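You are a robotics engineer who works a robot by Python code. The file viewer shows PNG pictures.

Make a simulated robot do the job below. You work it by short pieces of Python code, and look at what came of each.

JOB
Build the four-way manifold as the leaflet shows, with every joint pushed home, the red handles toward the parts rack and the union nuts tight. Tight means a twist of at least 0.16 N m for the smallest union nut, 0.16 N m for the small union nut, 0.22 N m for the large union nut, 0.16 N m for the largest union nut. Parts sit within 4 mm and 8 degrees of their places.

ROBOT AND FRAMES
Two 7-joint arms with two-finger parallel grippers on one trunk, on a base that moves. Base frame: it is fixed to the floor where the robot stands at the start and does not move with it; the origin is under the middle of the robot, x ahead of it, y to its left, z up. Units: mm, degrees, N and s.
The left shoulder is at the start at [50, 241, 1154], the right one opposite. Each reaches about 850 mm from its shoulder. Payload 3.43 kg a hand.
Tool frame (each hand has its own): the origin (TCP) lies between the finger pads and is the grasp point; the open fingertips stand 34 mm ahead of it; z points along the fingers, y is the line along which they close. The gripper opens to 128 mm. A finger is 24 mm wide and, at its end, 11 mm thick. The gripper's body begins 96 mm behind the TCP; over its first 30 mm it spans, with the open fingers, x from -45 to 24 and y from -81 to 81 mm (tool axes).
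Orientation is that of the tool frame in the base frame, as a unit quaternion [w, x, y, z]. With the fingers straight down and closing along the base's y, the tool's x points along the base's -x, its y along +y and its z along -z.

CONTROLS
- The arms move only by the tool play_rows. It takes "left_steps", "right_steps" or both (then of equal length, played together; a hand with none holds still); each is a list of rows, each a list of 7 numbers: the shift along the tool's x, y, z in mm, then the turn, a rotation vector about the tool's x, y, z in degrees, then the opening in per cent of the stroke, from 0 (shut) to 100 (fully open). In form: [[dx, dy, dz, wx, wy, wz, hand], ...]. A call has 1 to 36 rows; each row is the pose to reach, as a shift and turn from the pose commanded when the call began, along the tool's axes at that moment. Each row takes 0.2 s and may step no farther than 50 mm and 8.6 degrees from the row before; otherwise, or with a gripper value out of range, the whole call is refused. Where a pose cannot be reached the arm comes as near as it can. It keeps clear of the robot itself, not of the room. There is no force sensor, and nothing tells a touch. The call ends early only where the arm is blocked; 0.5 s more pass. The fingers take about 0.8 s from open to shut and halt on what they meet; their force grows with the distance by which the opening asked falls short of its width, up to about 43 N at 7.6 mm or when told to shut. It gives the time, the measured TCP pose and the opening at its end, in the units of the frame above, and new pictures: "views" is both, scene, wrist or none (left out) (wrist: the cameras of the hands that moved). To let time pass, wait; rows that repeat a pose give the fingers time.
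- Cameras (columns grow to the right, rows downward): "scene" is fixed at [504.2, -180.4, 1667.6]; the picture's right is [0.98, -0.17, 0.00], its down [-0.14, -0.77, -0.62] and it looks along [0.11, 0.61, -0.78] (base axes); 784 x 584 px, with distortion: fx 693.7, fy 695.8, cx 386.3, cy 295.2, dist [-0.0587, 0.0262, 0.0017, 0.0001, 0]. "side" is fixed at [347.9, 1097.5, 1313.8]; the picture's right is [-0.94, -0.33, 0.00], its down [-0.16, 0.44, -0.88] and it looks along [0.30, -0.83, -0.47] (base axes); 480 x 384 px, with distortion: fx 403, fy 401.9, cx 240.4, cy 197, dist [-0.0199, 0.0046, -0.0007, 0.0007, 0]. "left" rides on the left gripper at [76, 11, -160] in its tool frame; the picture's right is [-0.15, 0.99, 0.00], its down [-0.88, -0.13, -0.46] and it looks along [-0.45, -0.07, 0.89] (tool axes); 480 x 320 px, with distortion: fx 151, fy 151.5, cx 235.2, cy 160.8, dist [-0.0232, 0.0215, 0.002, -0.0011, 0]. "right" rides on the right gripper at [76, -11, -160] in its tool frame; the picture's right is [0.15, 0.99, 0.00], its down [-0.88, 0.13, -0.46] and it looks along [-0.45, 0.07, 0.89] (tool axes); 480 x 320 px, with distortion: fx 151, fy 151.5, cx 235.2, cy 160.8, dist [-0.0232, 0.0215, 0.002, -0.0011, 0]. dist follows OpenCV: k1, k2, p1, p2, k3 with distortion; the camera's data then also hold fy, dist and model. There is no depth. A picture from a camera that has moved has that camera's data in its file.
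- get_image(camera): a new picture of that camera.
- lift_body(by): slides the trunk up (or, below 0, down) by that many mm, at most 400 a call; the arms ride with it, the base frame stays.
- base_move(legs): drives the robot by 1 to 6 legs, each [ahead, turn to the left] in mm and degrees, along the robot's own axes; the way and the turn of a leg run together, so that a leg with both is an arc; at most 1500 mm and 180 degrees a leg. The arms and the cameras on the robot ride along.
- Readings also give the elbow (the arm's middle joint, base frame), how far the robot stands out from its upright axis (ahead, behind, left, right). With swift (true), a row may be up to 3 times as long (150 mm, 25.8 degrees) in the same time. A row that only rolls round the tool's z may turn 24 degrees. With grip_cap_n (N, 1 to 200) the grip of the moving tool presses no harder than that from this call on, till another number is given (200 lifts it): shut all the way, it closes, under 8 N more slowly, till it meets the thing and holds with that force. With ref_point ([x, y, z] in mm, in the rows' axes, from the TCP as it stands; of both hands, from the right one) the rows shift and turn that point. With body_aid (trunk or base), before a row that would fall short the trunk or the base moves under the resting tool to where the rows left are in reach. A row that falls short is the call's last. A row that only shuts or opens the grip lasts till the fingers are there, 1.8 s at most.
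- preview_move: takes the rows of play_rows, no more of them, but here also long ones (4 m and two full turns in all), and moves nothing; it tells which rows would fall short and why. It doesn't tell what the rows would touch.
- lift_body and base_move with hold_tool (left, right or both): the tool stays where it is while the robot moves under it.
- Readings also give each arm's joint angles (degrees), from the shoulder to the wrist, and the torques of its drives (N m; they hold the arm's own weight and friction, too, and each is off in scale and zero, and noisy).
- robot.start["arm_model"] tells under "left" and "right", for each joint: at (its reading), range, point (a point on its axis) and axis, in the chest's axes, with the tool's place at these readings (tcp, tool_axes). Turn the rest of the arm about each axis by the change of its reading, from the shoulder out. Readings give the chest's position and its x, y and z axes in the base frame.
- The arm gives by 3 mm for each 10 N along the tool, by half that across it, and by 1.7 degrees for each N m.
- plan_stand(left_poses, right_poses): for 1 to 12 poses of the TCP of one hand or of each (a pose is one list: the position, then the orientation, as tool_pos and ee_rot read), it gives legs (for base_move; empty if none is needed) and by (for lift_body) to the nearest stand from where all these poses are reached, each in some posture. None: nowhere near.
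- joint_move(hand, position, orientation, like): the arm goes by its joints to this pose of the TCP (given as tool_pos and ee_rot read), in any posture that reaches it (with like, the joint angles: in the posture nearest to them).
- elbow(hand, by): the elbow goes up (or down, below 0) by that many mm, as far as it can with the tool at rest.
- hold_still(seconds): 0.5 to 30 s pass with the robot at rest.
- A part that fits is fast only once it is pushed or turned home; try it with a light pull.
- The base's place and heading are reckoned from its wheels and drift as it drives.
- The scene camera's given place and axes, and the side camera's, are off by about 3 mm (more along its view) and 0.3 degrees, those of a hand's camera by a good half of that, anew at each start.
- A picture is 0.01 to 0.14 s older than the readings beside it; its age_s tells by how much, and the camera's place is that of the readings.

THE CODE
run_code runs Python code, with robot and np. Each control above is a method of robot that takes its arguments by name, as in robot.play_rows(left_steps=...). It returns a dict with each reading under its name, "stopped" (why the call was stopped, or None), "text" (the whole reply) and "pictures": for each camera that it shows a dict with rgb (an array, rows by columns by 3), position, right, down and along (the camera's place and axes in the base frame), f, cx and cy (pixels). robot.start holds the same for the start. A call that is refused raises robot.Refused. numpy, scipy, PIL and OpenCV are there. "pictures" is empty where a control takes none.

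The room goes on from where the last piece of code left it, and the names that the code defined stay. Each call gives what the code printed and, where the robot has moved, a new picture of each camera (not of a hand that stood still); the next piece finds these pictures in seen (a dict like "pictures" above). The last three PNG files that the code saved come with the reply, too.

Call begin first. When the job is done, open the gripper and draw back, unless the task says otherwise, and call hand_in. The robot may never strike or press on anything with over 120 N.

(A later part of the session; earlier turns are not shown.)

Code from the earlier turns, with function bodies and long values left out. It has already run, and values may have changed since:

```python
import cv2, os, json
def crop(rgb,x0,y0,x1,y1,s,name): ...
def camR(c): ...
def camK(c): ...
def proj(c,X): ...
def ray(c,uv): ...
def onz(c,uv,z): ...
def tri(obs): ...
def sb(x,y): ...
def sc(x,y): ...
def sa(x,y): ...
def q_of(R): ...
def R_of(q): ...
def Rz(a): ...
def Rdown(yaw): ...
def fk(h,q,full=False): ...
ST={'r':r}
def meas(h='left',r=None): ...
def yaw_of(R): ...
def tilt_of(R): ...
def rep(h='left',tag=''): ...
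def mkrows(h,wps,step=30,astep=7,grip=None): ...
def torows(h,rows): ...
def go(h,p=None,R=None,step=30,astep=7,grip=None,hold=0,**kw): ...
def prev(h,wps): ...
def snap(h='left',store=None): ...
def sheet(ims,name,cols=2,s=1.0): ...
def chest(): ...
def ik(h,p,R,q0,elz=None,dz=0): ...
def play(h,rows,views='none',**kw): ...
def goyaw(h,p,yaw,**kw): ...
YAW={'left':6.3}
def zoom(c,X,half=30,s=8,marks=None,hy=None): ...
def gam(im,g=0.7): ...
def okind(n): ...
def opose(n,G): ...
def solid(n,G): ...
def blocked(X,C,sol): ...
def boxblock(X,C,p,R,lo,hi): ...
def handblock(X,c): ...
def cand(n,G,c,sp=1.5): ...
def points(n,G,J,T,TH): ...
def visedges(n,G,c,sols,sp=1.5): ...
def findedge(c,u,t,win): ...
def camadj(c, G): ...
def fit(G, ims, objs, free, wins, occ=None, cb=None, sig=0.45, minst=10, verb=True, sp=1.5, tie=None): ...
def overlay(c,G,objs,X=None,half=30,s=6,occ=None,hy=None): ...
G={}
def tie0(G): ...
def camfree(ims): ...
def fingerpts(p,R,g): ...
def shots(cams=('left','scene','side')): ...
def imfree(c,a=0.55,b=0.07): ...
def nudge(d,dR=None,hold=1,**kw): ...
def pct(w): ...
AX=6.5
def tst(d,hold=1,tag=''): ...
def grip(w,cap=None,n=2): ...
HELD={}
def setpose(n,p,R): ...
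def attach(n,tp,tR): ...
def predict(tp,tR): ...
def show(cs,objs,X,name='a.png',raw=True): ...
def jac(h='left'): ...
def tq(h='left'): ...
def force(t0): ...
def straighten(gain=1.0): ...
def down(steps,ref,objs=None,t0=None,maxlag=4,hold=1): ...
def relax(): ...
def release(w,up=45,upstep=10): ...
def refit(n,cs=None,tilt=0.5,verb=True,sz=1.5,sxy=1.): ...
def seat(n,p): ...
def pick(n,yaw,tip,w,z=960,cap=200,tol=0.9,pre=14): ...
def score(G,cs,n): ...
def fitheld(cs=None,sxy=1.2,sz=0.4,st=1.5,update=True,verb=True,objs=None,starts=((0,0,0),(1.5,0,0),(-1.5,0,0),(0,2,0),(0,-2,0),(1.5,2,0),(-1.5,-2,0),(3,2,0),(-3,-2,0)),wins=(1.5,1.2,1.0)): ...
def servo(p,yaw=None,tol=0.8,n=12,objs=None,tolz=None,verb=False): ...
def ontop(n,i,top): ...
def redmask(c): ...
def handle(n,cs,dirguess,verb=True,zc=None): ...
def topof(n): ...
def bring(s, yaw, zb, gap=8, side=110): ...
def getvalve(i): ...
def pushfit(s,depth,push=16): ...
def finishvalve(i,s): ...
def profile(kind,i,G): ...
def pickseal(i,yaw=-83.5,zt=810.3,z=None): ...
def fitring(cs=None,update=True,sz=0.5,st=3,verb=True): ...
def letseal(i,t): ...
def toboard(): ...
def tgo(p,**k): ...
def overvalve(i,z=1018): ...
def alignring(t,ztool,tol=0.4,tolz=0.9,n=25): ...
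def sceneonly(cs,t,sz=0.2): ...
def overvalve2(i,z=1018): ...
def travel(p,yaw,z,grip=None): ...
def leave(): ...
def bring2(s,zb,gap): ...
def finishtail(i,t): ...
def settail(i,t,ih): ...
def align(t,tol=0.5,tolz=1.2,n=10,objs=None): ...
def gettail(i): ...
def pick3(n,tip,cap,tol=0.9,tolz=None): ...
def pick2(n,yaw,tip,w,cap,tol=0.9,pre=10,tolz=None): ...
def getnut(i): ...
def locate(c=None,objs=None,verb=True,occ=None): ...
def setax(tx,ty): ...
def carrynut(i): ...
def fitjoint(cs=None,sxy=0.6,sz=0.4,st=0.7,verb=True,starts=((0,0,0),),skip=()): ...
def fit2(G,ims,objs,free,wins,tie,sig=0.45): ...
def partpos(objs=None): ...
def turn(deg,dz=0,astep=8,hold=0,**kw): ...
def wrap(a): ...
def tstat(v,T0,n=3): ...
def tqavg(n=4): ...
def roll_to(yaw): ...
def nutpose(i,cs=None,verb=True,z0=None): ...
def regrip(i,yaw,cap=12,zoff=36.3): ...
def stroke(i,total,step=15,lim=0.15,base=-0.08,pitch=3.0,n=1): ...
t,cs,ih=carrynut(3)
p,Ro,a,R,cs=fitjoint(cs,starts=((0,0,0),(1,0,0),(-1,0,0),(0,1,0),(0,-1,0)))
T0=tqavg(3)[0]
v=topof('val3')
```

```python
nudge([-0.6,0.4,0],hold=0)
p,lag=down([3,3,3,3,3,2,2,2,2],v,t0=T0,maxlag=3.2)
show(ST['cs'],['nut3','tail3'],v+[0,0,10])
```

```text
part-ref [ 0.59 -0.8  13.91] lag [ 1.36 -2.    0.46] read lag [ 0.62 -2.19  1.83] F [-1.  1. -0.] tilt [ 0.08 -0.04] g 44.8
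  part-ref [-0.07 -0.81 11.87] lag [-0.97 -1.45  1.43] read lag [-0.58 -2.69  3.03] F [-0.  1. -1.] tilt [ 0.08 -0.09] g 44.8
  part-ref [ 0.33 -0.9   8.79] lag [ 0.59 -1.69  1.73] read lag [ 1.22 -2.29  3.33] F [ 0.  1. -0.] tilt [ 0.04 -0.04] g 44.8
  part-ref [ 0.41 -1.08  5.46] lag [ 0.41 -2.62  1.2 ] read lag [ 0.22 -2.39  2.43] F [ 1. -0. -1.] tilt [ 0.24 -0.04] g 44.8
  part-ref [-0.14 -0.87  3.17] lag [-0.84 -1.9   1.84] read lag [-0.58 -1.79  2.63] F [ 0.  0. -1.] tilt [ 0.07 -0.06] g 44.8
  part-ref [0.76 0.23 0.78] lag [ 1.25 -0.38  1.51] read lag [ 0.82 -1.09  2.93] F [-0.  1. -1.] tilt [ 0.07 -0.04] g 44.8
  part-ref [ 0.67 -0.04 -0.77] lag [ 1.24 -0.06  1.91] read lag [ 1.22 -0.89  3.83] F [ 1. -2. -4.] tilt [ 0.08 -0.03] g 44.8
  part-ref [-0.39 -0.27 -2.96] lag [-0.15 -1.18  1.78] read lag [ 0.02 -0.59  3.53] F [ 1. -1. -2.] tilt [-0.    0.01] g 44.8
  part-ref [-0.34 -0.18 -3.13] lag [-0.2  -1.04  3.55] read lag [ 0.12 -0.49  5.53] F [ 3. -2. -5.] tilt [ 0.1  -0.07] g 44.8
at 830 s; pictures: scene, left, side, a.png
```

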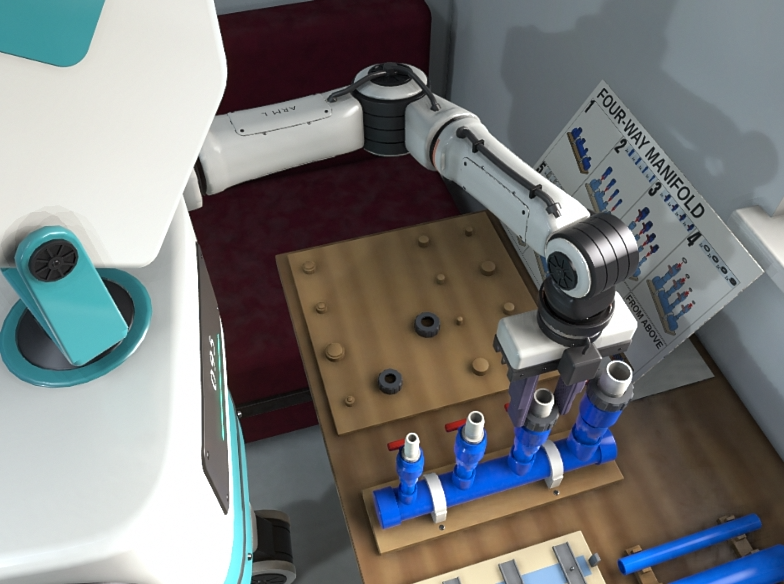

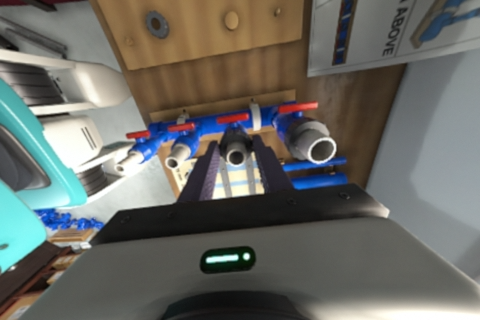

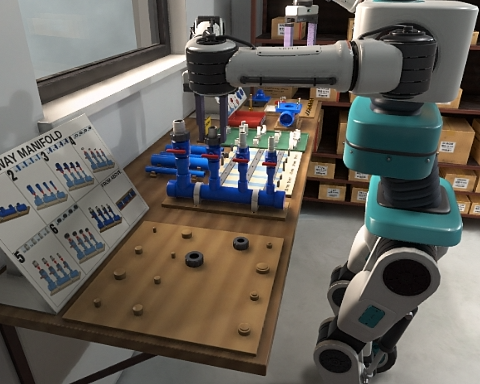

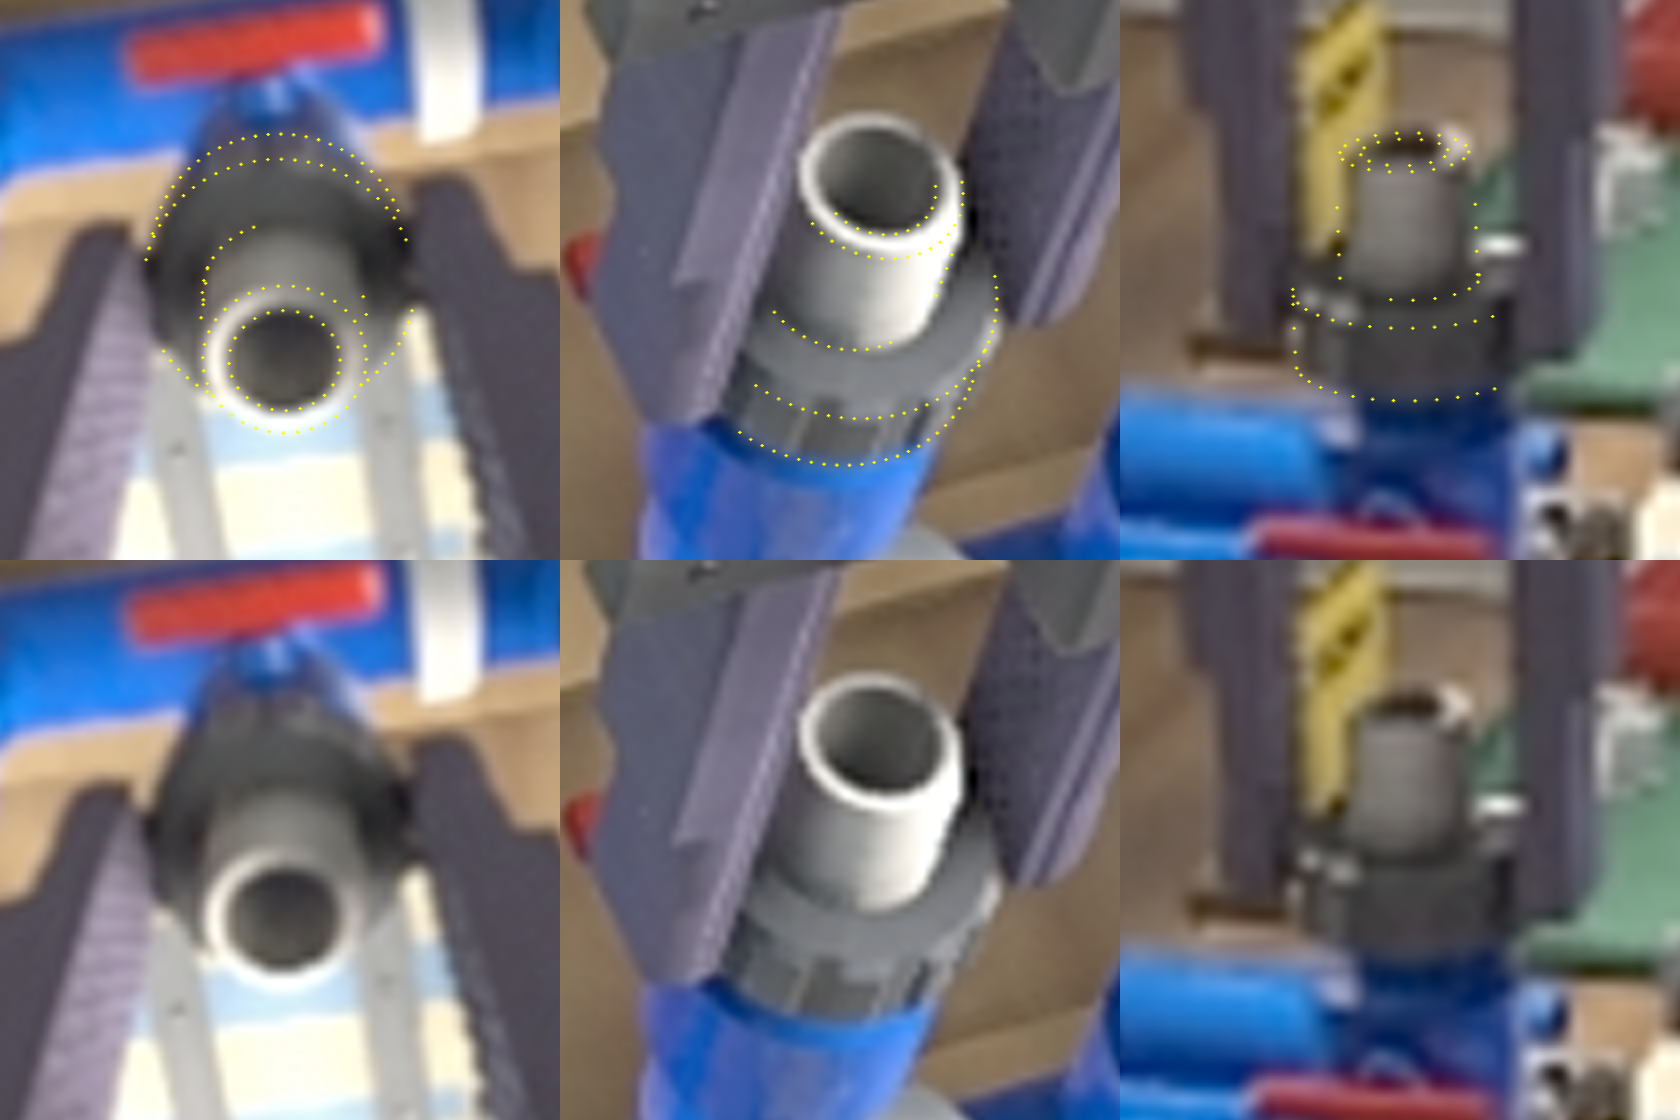

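```python
for k in range(8):
    turn(-15,-0.08); t7,_=tstat(v,T0,2)
    if t7<-0.3: break
```

```text
yaw -98.5 ylag 0.39 nutz -1.2 lag [ 0.28 -0.49  5.51] t7 -0.14 F [ 2. -2. -5.] g 44.8 q7 -29.1
yaw -113.5 ylag 0.09 nutz -2.1 lag [ 0.98 -1.24  4.69] t7 -0.07 F [ 2. -1. -7.] g 44.8 q7 -44.4
yaw -128.5 ylag 0.20 nutz -2.3 lag [ 0.93 -1.14  4.57] t7 -0.11 F [ 2. -2. -7.] g 44.8 q7 -59.3
yaw -143.5 ylag -0.03 nutz -2.3 lag [ 0.73 -1.11  4.65] t7 -0.13 F [-0. -0. -5.] g 44.8 q7 -74.3
yaw -158.5 ylag -0.07 nutz -2.5 lag [ 0.7  -0.96  4.53] t7 -0.12 F [-0. -1. -7.] g 44.8 q7 -89.3
yaw -173.5 ylag 0.04 nutz -2.5 lag [ 0.33 -1.31  4.61] t7 -0.14 F [ 1. -1. -5.] g 44.8 q7 -104.4
yaw -188.5 ylag 0.12 nutz -2.6 lag [ 0.22 -1.27  4.59] t7 -0.13 F [ 0. -0. -6.] g 44.8 q7 -119.3
yaw -203.5 ylag 0.18 nutz -3.0 lag [ 0.48 -1.37  4.27] t7 -0.10 F [ 0. -1. -7.] g 44.8 q7 -134.1
at 840 s; pictures: scene, left, side
```

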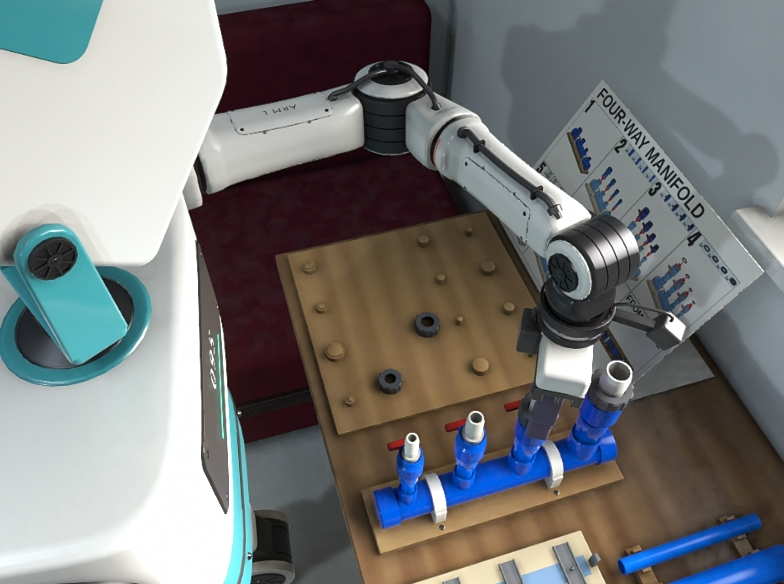

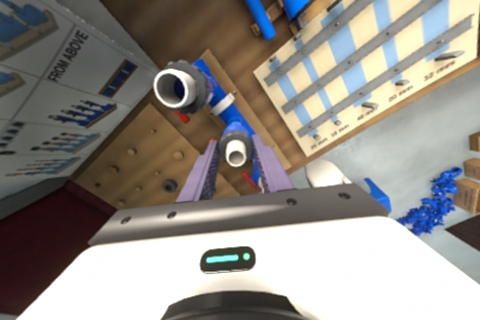

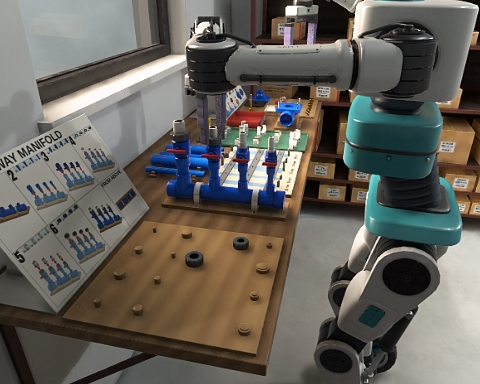

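```python
print(regrip(3,66.5)); hit=stroke(3,270,pitch=2.0); print(hit)
```

```text
nut rel [-0.5   0.04 -3.78] tilt [ 0.24 -0.97] tool rel [ 1.   -1.16 33.74] [np.float64(0.5), np.float64(0.5), np.float64(0.5)]
-3.7785935685654977
  torques [ 0.05  0.09  0.04  0.05 -0.06  0.08  0.08  0.05  0.1   0.05  0.1   0.05 -0.02  0.03  0.04  0.07  0.02  0.09]
yaw -203.5 ylag 0.18 nutz -4.8 lag [-0.56 -1.    2.33] t7 -0.17 F [-0.  1. -3.] g 45.5 q7 -134.0
False
at 862 s; pictures: scene, side
```

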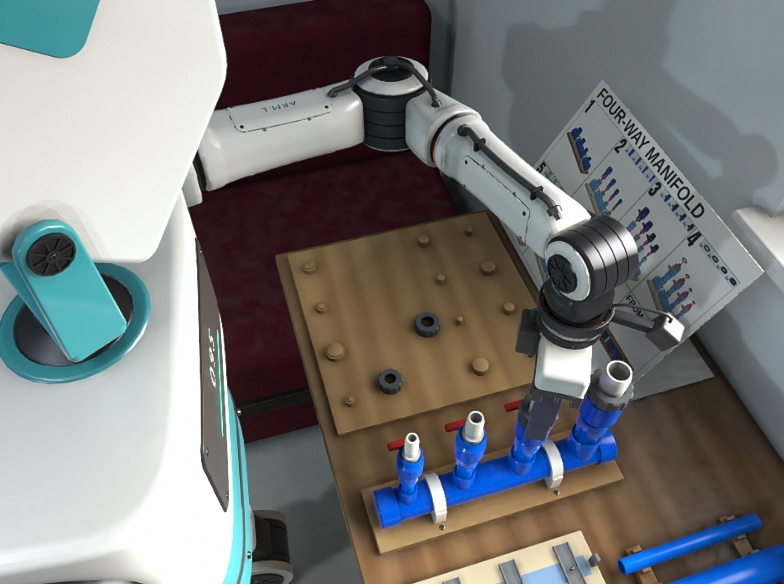

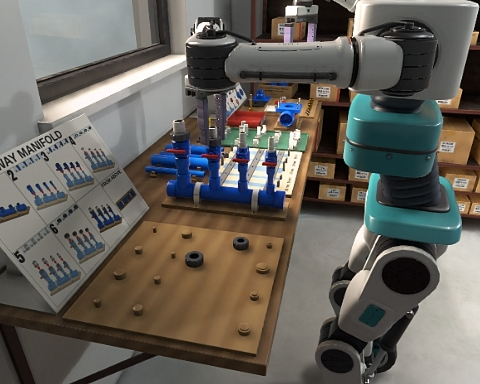

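```python
for j in range(2):
    print(regrip(3,66.5)); hit=stroke(3,270,pitch=2.0); print(hit)
    if hit: break
```

```text
nut rel [-0.19 -0.07 -5.55] tilt [ 0.4  -0.96] tool rel [-1.18 -0.71 32.62] [np.float64(0.48), np.float64(0.49), np.float64(0.48)]
-5.545764054474944
  torques [ 0.05  0.09  0.07  0.07  0.04  0.08  0.07  0.06  0.05  0.02 -0.    0.08  0.04  0.12  0.09 -0.01  0.07  0.07]
yaw -203.5 ylag -0.04 nutz -8.6 lag [ 0.84 -0.3   0.99] t7 -0.15 F [ 1. -1.  2.] g 45.6 q7 -134.3
False
  nut rel [ 0.39 -0.04 -7.76] tilt [ 0.73 -0.43] tool rel [ 0.82 -0.13 29.88] [np.float64(0.5), np.float64(0.51), np.float64(0.51)]
-7.757463633311431
  torques [0.08 0.05 0.06 0.03 0.07 0.11 0.06 0.04 0.09 0.05 0.04 0.04 0.09 0.07 0.06 0.09 0.08 0.08]
yaw -203.5 ylag -0.04 nutz -7.7 lag [ 0.44 -0.5   2.1 ] t7 -0.16 F [ 2. -1. -1.] g 45.5 q7 -134.4
False
at 906 s; pictures: scene, left, side
```

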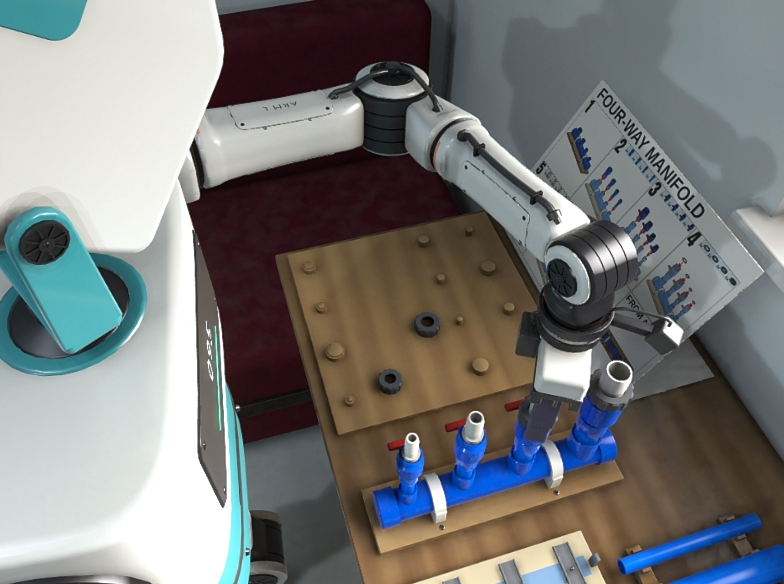

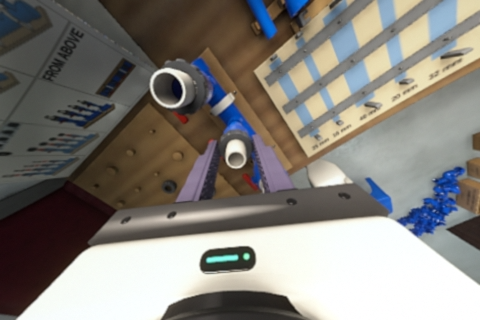

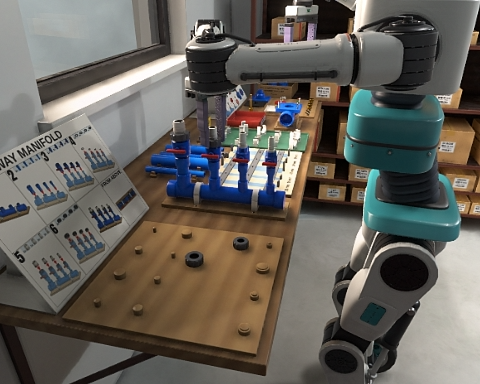

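```python
rep(); print({k:v_ for k,v_ in ST['r'].items() if k not in('pictures','text')})
```

```text
l p [748.5 177.  981.4] yaw 156.5 tilt [-0.02 -0.11] cmd-p [-0.44  0.5  -2.1 ] g 45.5 q [85.8, 17.5, -84.2, 87.7, 85.8, -94.3, -134.4] tq [16.01, -0.02, 5.23, -0.43, -0.69, 0.51, -0.16] chz 1214.6 
{'stopped': None, 'clock': 906.5, 'left_tool_pos': [748.5, 177.0, 981.4], 'left_ee_rot': [0.001, 0.979, -0.204, 0.0], 'left_grip_width': 45.5, 'left_joint angles': [85.8, 17.5, -84.2, 87.7, 85.8, -94.3, -134.4], 'left_joint torques': [16.01, -0.02, 5.23, -0.43, -0.69, 0.51, -0.16], 'left_elbow': [622.2, 448.6, 1193.3], 'right_tool_pos': [637.3, -329.4, 1115.8], 'right_ee_rot': [-0.002, 0.173, 0.985, 0.0], 'right_grip_width': 128.1, 'right_joint angles': [107.2, 84.8, -82.7, 104.8, 98.3, -113.2, 42.4], 'right_joint torques': [8.88, -2.27, 7.1, -0.38, -0.15, -0.02, -0.03], 'right_elbow': [375.7, -414.1, 1230.8], "left joints allow a turn about the tool's z of": [30.0, -310.0], 'trunk travel left (down, up)': [-386.0, 15.0], 'robot x, y, heading': [276.4, 126.5, 0.8], 'stands out': [562.0, 280.0, 376.0, 605.0], 'chest position': [277.4, 130.0, 1214.6], 'chest axes': [[0.9999, 0.0118, 0.0002], [-0.0118, 0.9999, -0.0001], [-0.0002, 0.0001, 1.0]]}
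at 906 s; pictures: none, as the robot has not moved
```

```python
print(regrip(3,66.5,cap=15)); hit=stroke(3,270,step=10,pitch=2.0); print(hit)
```

```text
nut rel [ 0.4   0.21 -9.04] tilt [ 0.02 -1.24] tool rel [-0.64 -0.63 29.48] [np.float64(0.48), np.float64(0.47), np.float64(0.47)]
-9.038663505098498
  torques [-0.02  0.07  0.02  0.08  0.05  0.1   0.1   0.04  0.08  0.09  0.03  0.11  0.1   0.09  0.09  0.14 -0.    0.14]
yaw -113.5 ylag 0.34 nutz -11.1 lag [ 0.64 -1.4   0.19] t7 -0.17 F [2. 1. 1.] g 44.2 q7 -44.3
True
at 934 s; pictures: scene, left, side
```

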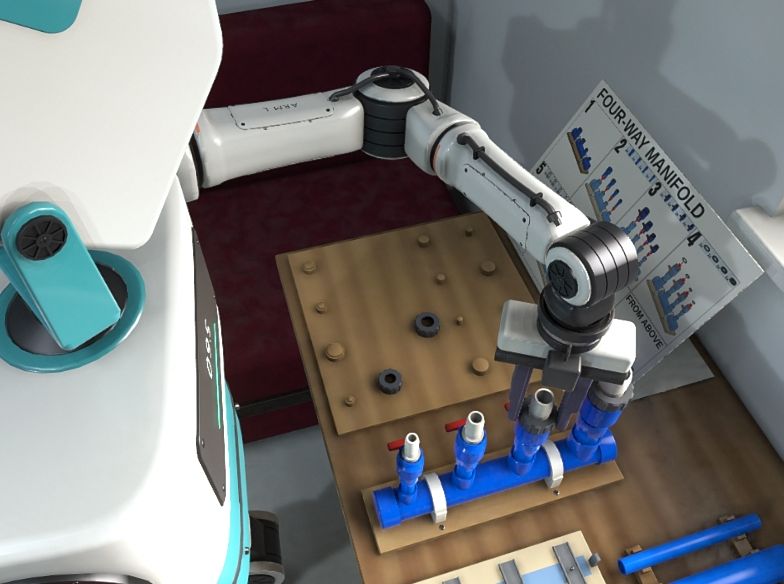

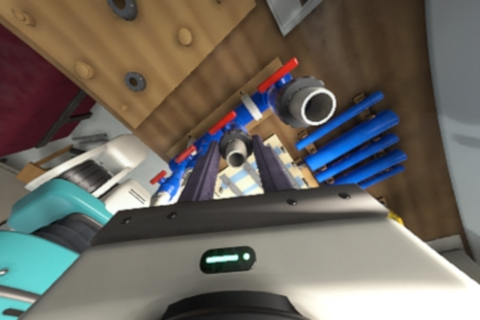

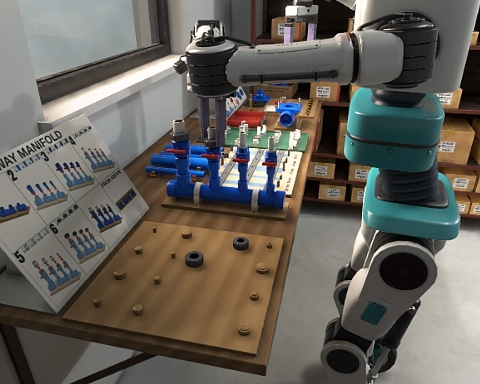

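```python
v=topof('val3')
def tighten(v,goal,maxn=14,step=3):
    for k in range(maxn):
        turn(-step); t7,_=tstat(v,T0,4)
        if t7<goal: return True
        if t7<goal+0.15: step=min(step,2)
    return False
print(tighten(v,-0.52,maxn=8))
cs=shots(); handle('val3',cs,96.5); show(cs,['nut3','val3'],v)
```

```text
yaw -116.5 ylag 0.35 nutz -11.2 lag [ 0.54 -1.2   0.09] t7 -0.26 F [2. 1. 1.] g 44.0 q7 -47.2
yaw -119.5 ylag 0.17 nutz -11.2 lag [ 0.84 -1.1   0.09] t7 -0.25 F [2. 1. 1.] g 43.8 q7 -50.4
yaw -122.5 ylag 0.30 nutz -9.9 lag [ 1.04 -1.7   1.39] t7 -0.30 F [1. 1. 1.] g 44.1 q7 -53.5
yaw -125.5 ylag 0.27 nutz -9.9 lag [ 0.94 -1.6   1.39] t7 -0.24 F [ 2. -0.  1.] g 44.1 q7 -56.4
yaw -128.5 ylag 0.35 nutz -9.9 lag [ 0.54 -1.5   1.39] t7 -0.27 F [-0. -0. -2.] g 44.1 q7 -59.2
yaw -131.5 ylag 0.17 nutz -10.0 lag [-1.26  0.2   1.29] t7 -0.33 F [ 0. -1. -3.] g 44.1 q7 -62.4
yaw -134.5 ylag 0.40 nutz -10.1 lag [-1.46  0.2   1.19] t7 -0.29 F [-0. -0.  0.] g 43.8 q7 -65.1
yaw -137.5 ylag 0.32 nutz -10.2 lag [-1.26  0.1   1.09] t7 -0.33 F [ 1. -2. -2.] g 44.9 q7 -68.3
False
val3 handle centre [-3.75 32.9  40.73] dir 96.5 median bar normal 88.8 [('p776', 88.8, 37)]
at 950 s; pictures: scene, left, side, a.png
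```

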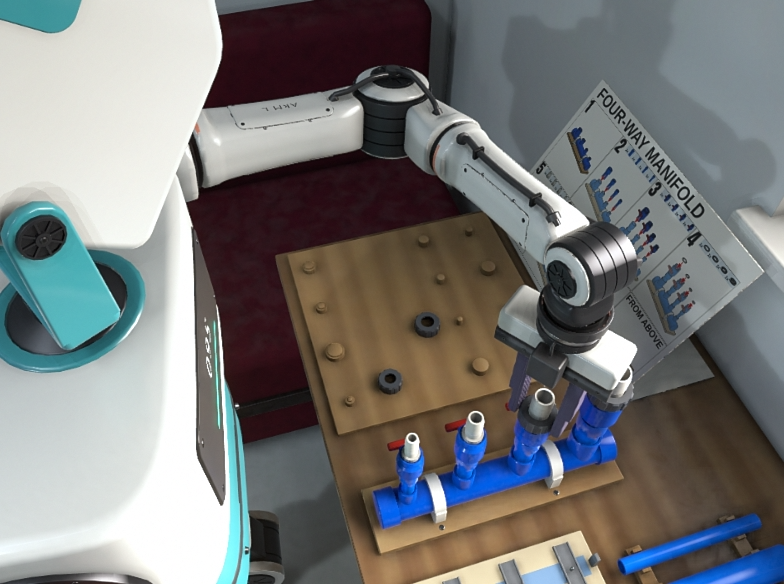

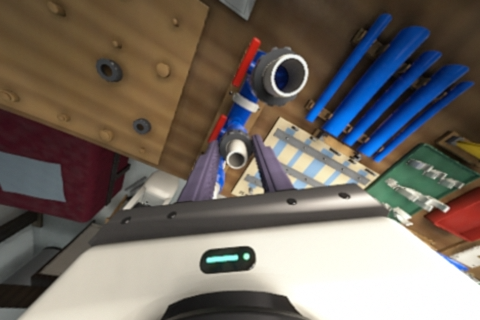

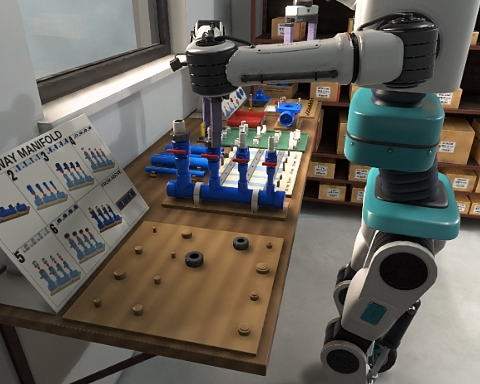

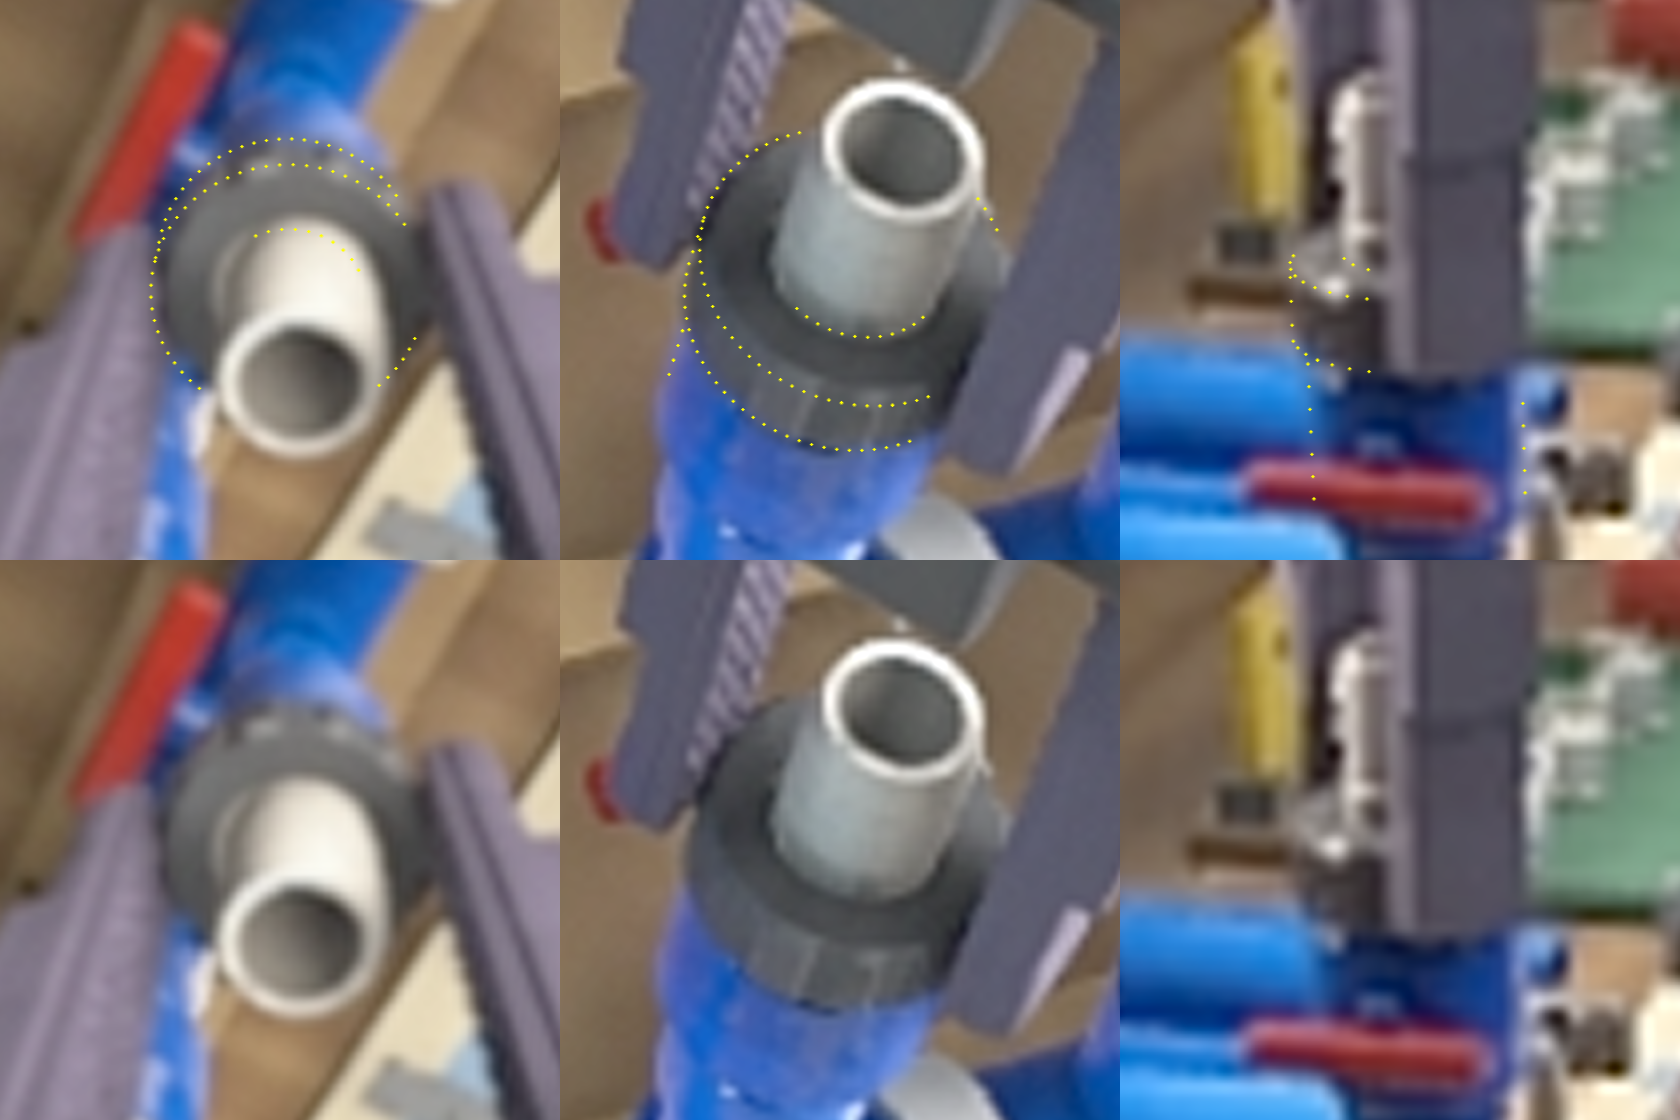

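```python
grip(2*G['nut3:ro']+11,n=3); print('t7 free',tqavg(4)[0][6]); roll_to(-83.5)
p,a,cs=nutpose(3,z0=v[2]-10)
for i in (1,2,3,4): handle(f'val{i}',cs,96.5)
show(cs,['nut3','val3'],v+[0,0,-15])
```

```text
t7 free -0.08750000000000001
  nut rel [ 0.02  0.36 -9.89] tilt [ 0.83 -0.65] tool rel [ 1.04 -0.09 26.29] [np.float64(0.45), np.float64(0.44), np.float64(0.45)]
val1 handle centre [-6.82 26.84 31.77] dir 104.2 median bar normal 97.3 [('p777', 97.3, 35), ('p778', 101.6, 20), ('p779', 84.0, 31)]
val2 handle centre [-5.93 29.37 35.79] dir 101.4 median bar normal 96.7 [('p777', 96.7, 38), ('p778', 104.6, 26), ('p779', 87.7, 35)]
val3 handle centre [-4.18 31.29 42.42] dir 97.6 median bar normal 93.8 [('p777', 94.9, 43), ('p779', 92.6, 37)]
val4 handle centre [-6.93 35.   50.6 ] dir 101.2 median bar normal 96.3 [('p777', 95.3, 45), ('p779', 97.4, 44)]
at 954 s; pictures: scene, left, side, a.png
```

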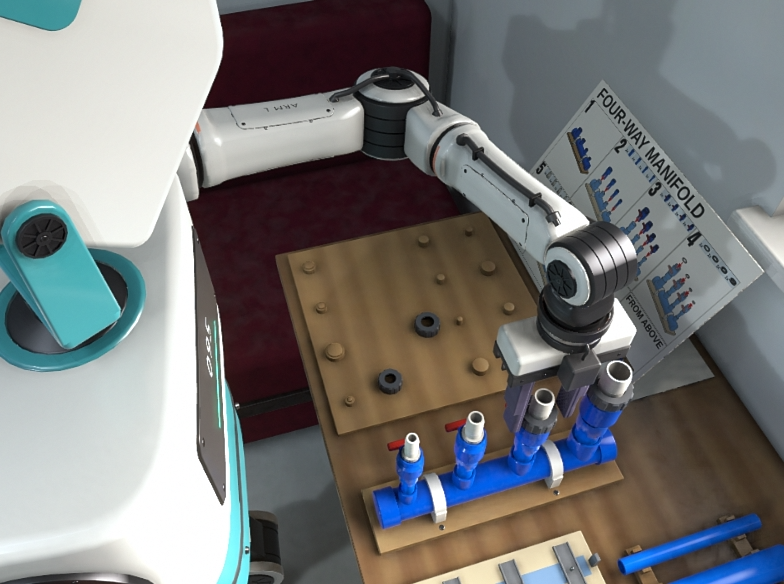

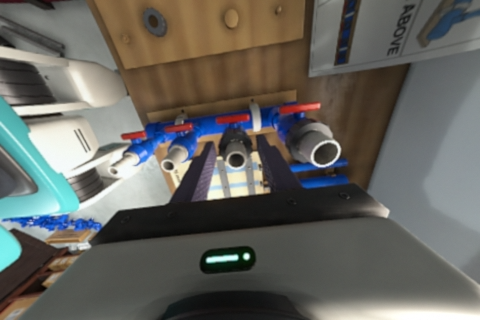

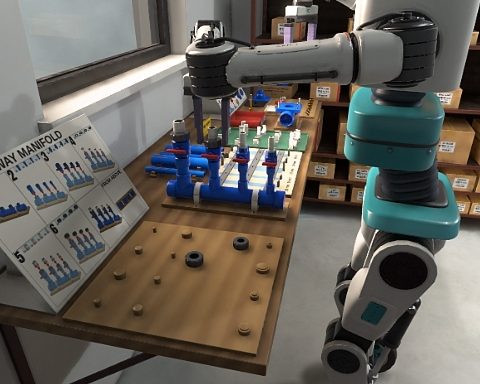

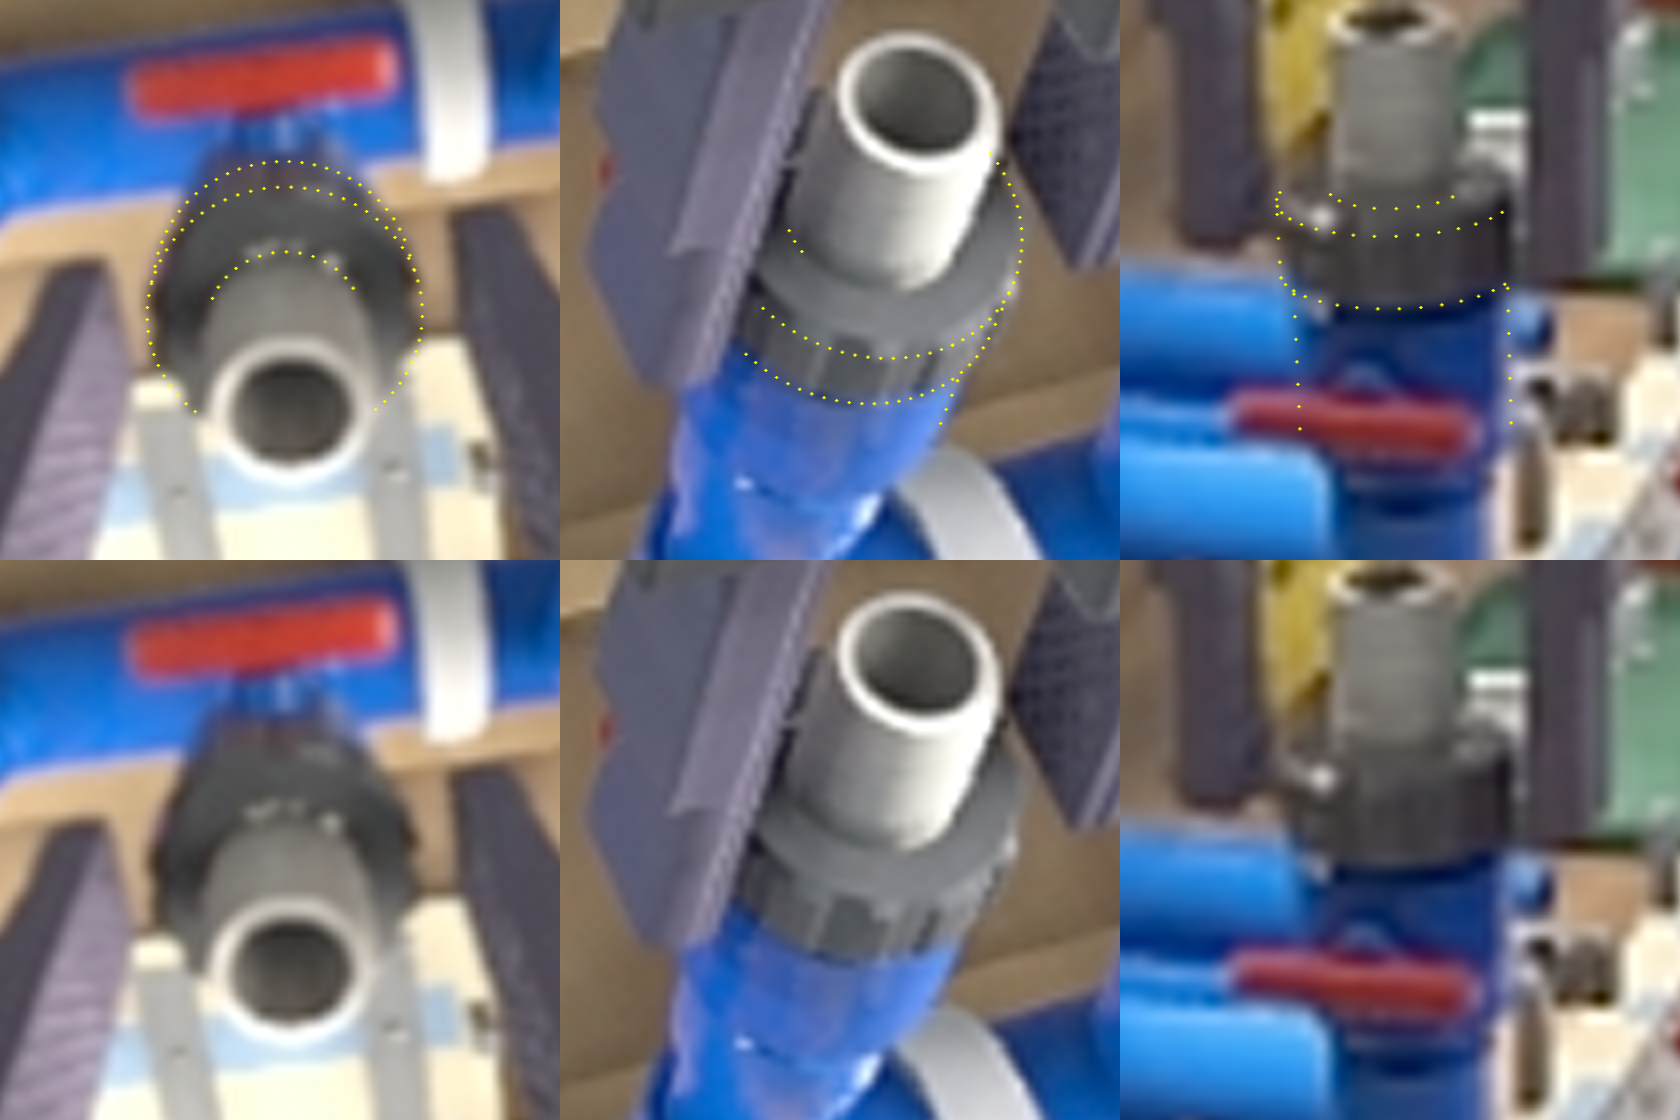

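```python
def redcen(c,X,rad=12):
    uv=proj(c,X); x0,y0=int(uv[0])-rad,int(uv[1])-rad//2-2; f=c['rgb'][y0:y0+rad+5,x0:x0+2*rad+1].astype(float)
    w=np.clip(f[...,0]-np.maximum(f[...,1],f[...,2]*0.9)-25,0,45); yy,xx=np.mgrid[:w.shape[0],:w.shape[1]]
    return np.array([(w*xx).sum()/w.sum()+x0,(w*yy).sum()/w.sum()+y0,w.sum()/45])
def hcen(i):
    n=f'val{i}'; p=opose(n,G)[0]; zc=p[2]+(G[n+':s']+G[n+':H']-12)/2; return p*[1,1,0]+[0,0,zc]+(Rz(AX)@[0,1,0])*(G[n+':rb']+13)
def hwatch(i,k=3):
    return np.mean([redcen(snap('side'),hcen(i)) for _ in range(k)],0)
print([np.round(redcen(snap('side'),hcen(3)),2) for _ in range(4)])
HELD.clear()
for d in (15,15,-5,-5,-10,-3,-3,-4):
    turn(d); print(d,np.round(tqavg(5)[0][6],3),'yaw',YAW['left'])
```

```text
[array([210.02, 155.64,  35.11]), array([210.01, 155.64,  34.88]), array([210.03, 155.64,  34.75]), array([210.  , 155.64,  34.94])]
15 -0.096 yaw -68.5
15 -0.106 yaw -53.5
-5 -0.072 yaw -58.5
-5 -0.1 yaw -63.5
-10 -0.11 yaw -73.5
-3 -0.09 yaw -76.5
-3 -0.076 yaw -79.5
-4 -0.066 yaw -83.5
at 975 s; pictures: scene, side
```

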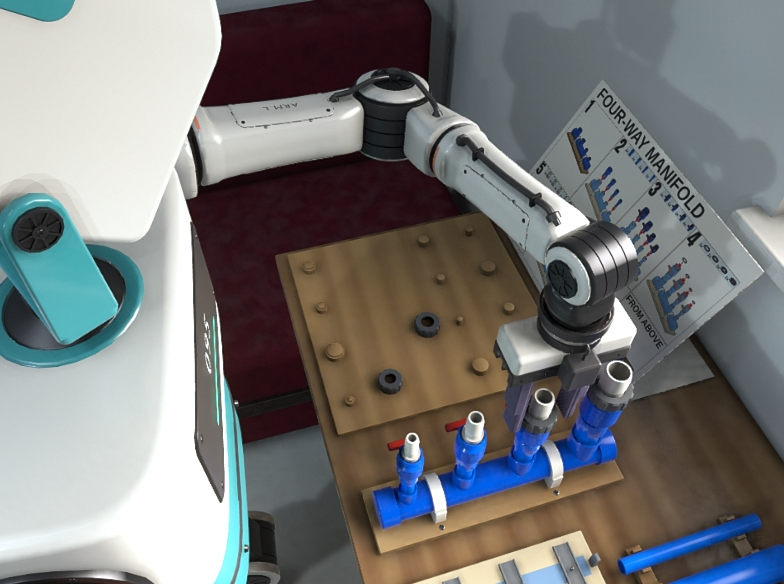

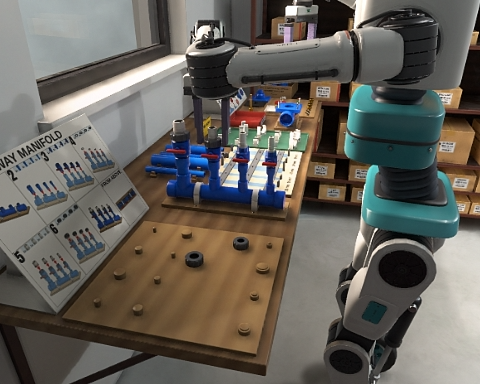

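```python
HELD.update(n='nut3',p=np.array([0,0,meas()[0][2]-G['nut3.z']]),ax=np.array([0,0,-1.]))
h0=hwatch(3); print(h0)
print(regrip(3,-66.5,cap=24)); tstat(v,T0,4); print(hwatch(3)-h0)
def tighten(i,goal,maxn=14,step=3,hmax=0.35):
    v=topof(f'val{i}')
    for k in range(maxn):
        turn(-step); t7,_=tstat(v,T0,5); dh=hwatch(i,2)-h0; print('    handle px',np.round(dh,2))
        if t7<goal: return True
        if abs(dh[0])>hmax: return None
        if t7<goal+0.12: step=min(step,2)
    return False
print(tighten(3,-0.48,maxn=7))
```

```text
[209.98 155.63  34.45]
  nut rel [ 0.07  0.38 -9.78] tilt [ 0.83 -0.77] tool rel [-0.32 -0.43 26.1 ] [np.float64(0.45), np.float64(0.43), np.float64(0.46)]
-9.776662149311619
yaw -66.5 ylag 0.17 nutz -9.8 lag [ 0.44 -1.1   0.82] t7 -0.07 F [-1. -0.  0.] g 44.5 q7 2.2
[-0.45 -0.11  1.62]
yaw -69.5 ylag 0.12 nutz -9.8 lag [ 0.24 -1.    0.82] t7 -0.27 F [-2. -1. -2.] g 44.5 q7 -0.9
    handle px [-0.41 -0.12  1.38]
None
at 984 s; pictures: scene, left, side
```

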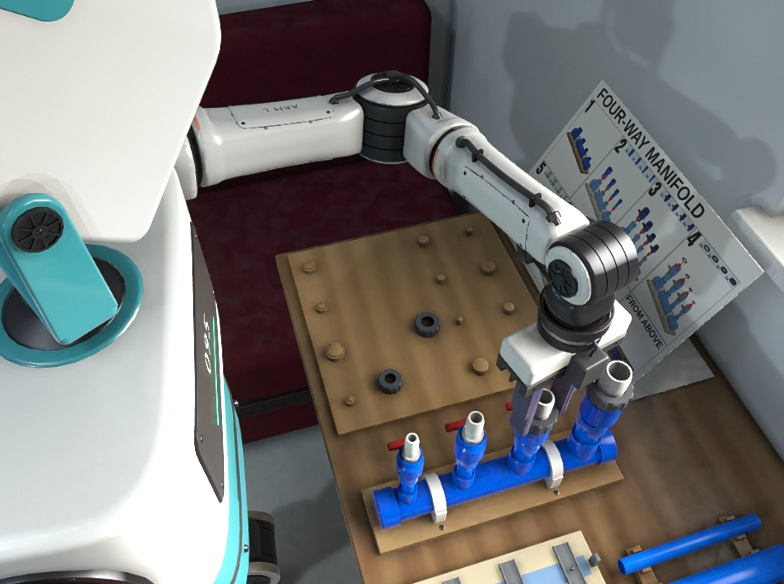

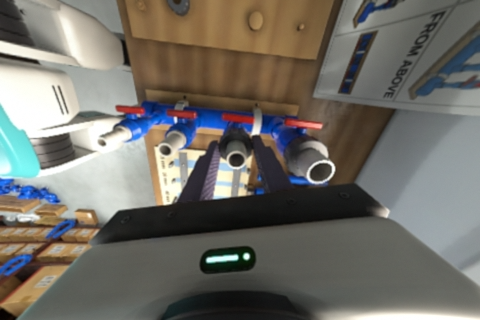

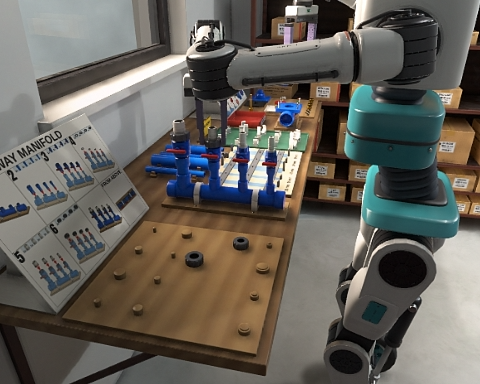

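```python
def hang(i):
    import io,contextlib
    c=shots(['left'])[0]; n=f'val{i}'; X=hcen(i); uv=proj(c,X)
    f=c['rgb'].astype(float); w=np.clip(f[...,0]-np.maximum(f[...,1],f[...,2])-30,0,60)/60
    nl,lab,stt,cen=cv2.connectedComponentsWithStats(redmask(c).astype(np.uint8)); k=[j for j in range(1,nl) if 12<stt[j,4]<1500 and np.linalg.norm(cen[j]-uv)<10]
    if not k: return None
    m=cv2.dilate((lab==max(k,key=lambda j:stt[j,4])).astype(np.uint8),np.ones((3,3)))>0; yy,xx=np.where(m); W=onz(c,np.c_[xx,yy].astype(float),X[2]+2)[:,:2]
    ev,V=np.linalg.eigh(np.cov(W.T,aweights=w[m]+1e-6)); return round((np.degrees(np.arctan2(V[1,1],V[0,1]))-96.5)%180+6.5,1),round(np.sqrt(12*ev[1]))
def tighten(i,goal,maxn=14,step=3,amin=93.0):
    v=topof(f'val{i}')
    for k in range(maxn):
        turn(-step); t7,_=tstat(v,T0,5); dh=hwatch(i,2)-h0; a=hang(i); print('    handle px',np.round(dh,2),a)
        if t7<goal: return True
        if dh[0]<-0.45 or (a and a[0]<amin): return None
        if t7<goal+0.12: step=min(step,2)
    return False
h0=hwatch(3); print(hang(3),hang(3),hang(4),hang(2))
print(tighten(3,-0.48,maxn=5))
```

```text
(np.float64(94.9), 43) (np.float64(94.9), 43) (np.float64(99.4), 41) (np.float64(96.8), 36)
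yaw -72.5 ylag 0.16 nutz -9.6 lag [ 0.84 -1.6   1.02] t7 -0.26 F [0. 1. 0.] g 44.1 q7 -3.7
    handle px [0.11 0.02 0.3 ] (np.float64(94.4), 43)
yaw -75.5 ylag 0.20 nutz -9.6 lag [ 0.74 -1.5   1.02] t7 -0.29 F [-2.  0.  1.] g 44.0 q7 -6.6
    handle px [-0.15  0.01  0.79] (np.float64(94.0), 44)
yaw -78.5 ylag 0.43 nutz -9.6 lag [ 1.04 -1.8   1.02] t7 -0.33 F [1. 0. 1.] g 44.0 q7 -9.6
    handle px [-0.07  0.03 -0.5 ] (np.float64(93.7), 43)
yaw -81.5 ylag 0.26 nutz -9.6 lag [ 0.94 -1.5   1.02] t7 -0.34 F [1. 1. 1.] g 44.0 q7 -12.9
    handle px [-0.23  0.08 -0.59] (np.float64(92.1), 43)
None
at 994 s; pictures: scene, left, side
```

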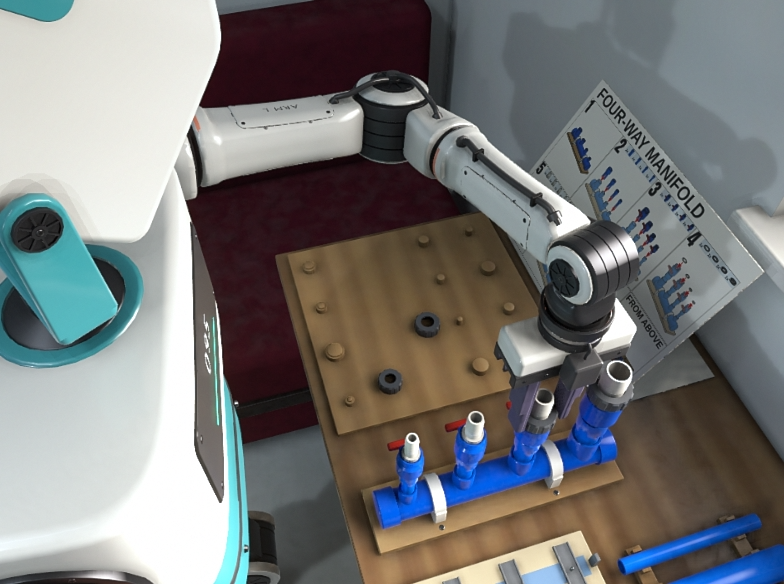

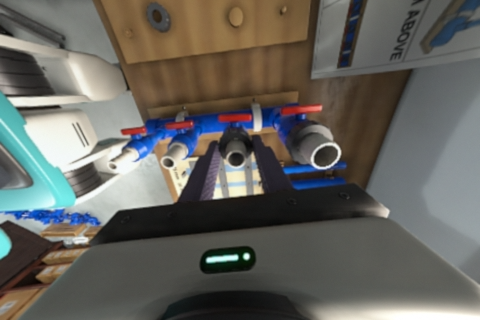

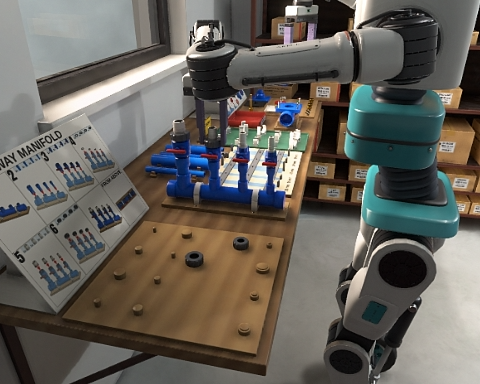

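```python
grip(2*G['nut3:ro']+11,n=3); print(hang(3),hwatch(3)-h0)
print([(j['at'],j['range']) for j in robot.start['arm_model']['right']['joints']] if 'joints' in robot.start['arm_model']['right'] else robot.start['arm_model']['right'])
for n in ['val1','val2','val3','ris1','ris2','ris3']:
    print(n,{k.split(n)[1]:round(float(v_),1) for k,v_ in G.items() if k.startswith(n)})
```

```text
(np.float64(91.9), 44) [ 0.11  0.1  -2.89]
{'at': [99.66, 6.25, -74.76, 80.56, 97.11, -107.47, 76.7], 'range': [[-66.0, 170.0], [-23.0, 147.0], [-147.0, 147.0], [2.0, 144.0], [-164.0, 164.0], [-115.0, 115.0], [-172.0, 172.0]], 'point': [[50.0, -176.7, 0.0], [50.0, -241.1, 0.0], [141.1, -251.3, 15.5], [355.0, -255.7, 57.2], [395.2, -171.9, 88.4], [440.0, 17.4, 149.7], [440.0, 17.4, 94.7]], 'axis': [[0.0, -1.0, 0.0], [0.1677, 0.0, -0.9858], [0.98, -0.1089, 0.1667], [-0.1901, -0.2613, 0.9464], [0.2195, 0.9282, 0.3004], [0.9731, -0.2305, 0.0011], [0.0011, -0.0001, -1.0]], 'slides': [False, False, False, False, False, False, False], 'tcp': [440.2, 17.4, -86.3], 'tool_axes': [[-1.0, 0.0005, -0.0011], [0.0005, 1.0, -0.0001], [0.0011, -0.0001, -1.0]]}
val1 {':H': 58.1, ':r': 7.8, ':s': 14.8, ':rb': 15.4, ':t': 12.1, ':rt2': 14.6, ':rt': 13.7, ':ri': 11.0, ':dep': 5.7, ':rh': 4.3, '.x': 594.3, '.y': 159.9, '.z': 880.7, '.tx': 0.0, '.ty': 0.0}
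val2 {':H': 64.2, ':r': 9.8, ':s': 16.1, ':rb': 17.6, ':t': 11.7, ':rt2': 17.1, ':rt': 15.7, ':ri': 13.0, ':dep': 5.9, ':rh': 6.4, '.x': 668.7, '.y': 168.6, '.z': 880.7, '.tx': 0.0, '.ty': 0.0}
val3 {':H': 71.7, ':r': 12.3, ':s': 21.8, ':rb': 20.1, ':t': 12.0, ':rt2': 19.3, ':rt': 18.2, ':ri': 15.6, ':dep': 6.1, ':rh': 8.9, '.x': 748.1, '.y': 177.5, '.z': 880.6, '.tx': 0.0, '.ty': 0.0}
ris1 {':H': 63.0, ':r': 7.7, ':ro': 11.9, ':ri': 8.0, ':b': 18.0, '.x': 594.1, '.y': 159.8, '.z': 830.5, '.tx': 0.0, '.ty': 0.0}
ris2 {':H': 64.9, ':r': 9.7, ':ro': 13.9, ':ri': 10.0, ':b': 20.0, '.x': 668.4, '.y': 168.3, '.z': 830.7, '.tx': 0.0, '.ty': 0.0}
ris3 {':H': 67.4, ':r': 12.2, ':ro': 16.6, ':ri': 12.4, ':b': 22.0, '.x': 747.8, '.y': 177.4, '.z': 831.0, '.tx': 0.0, '.ty': 0.0}
at 995 s; pictures: scene, left, side
```

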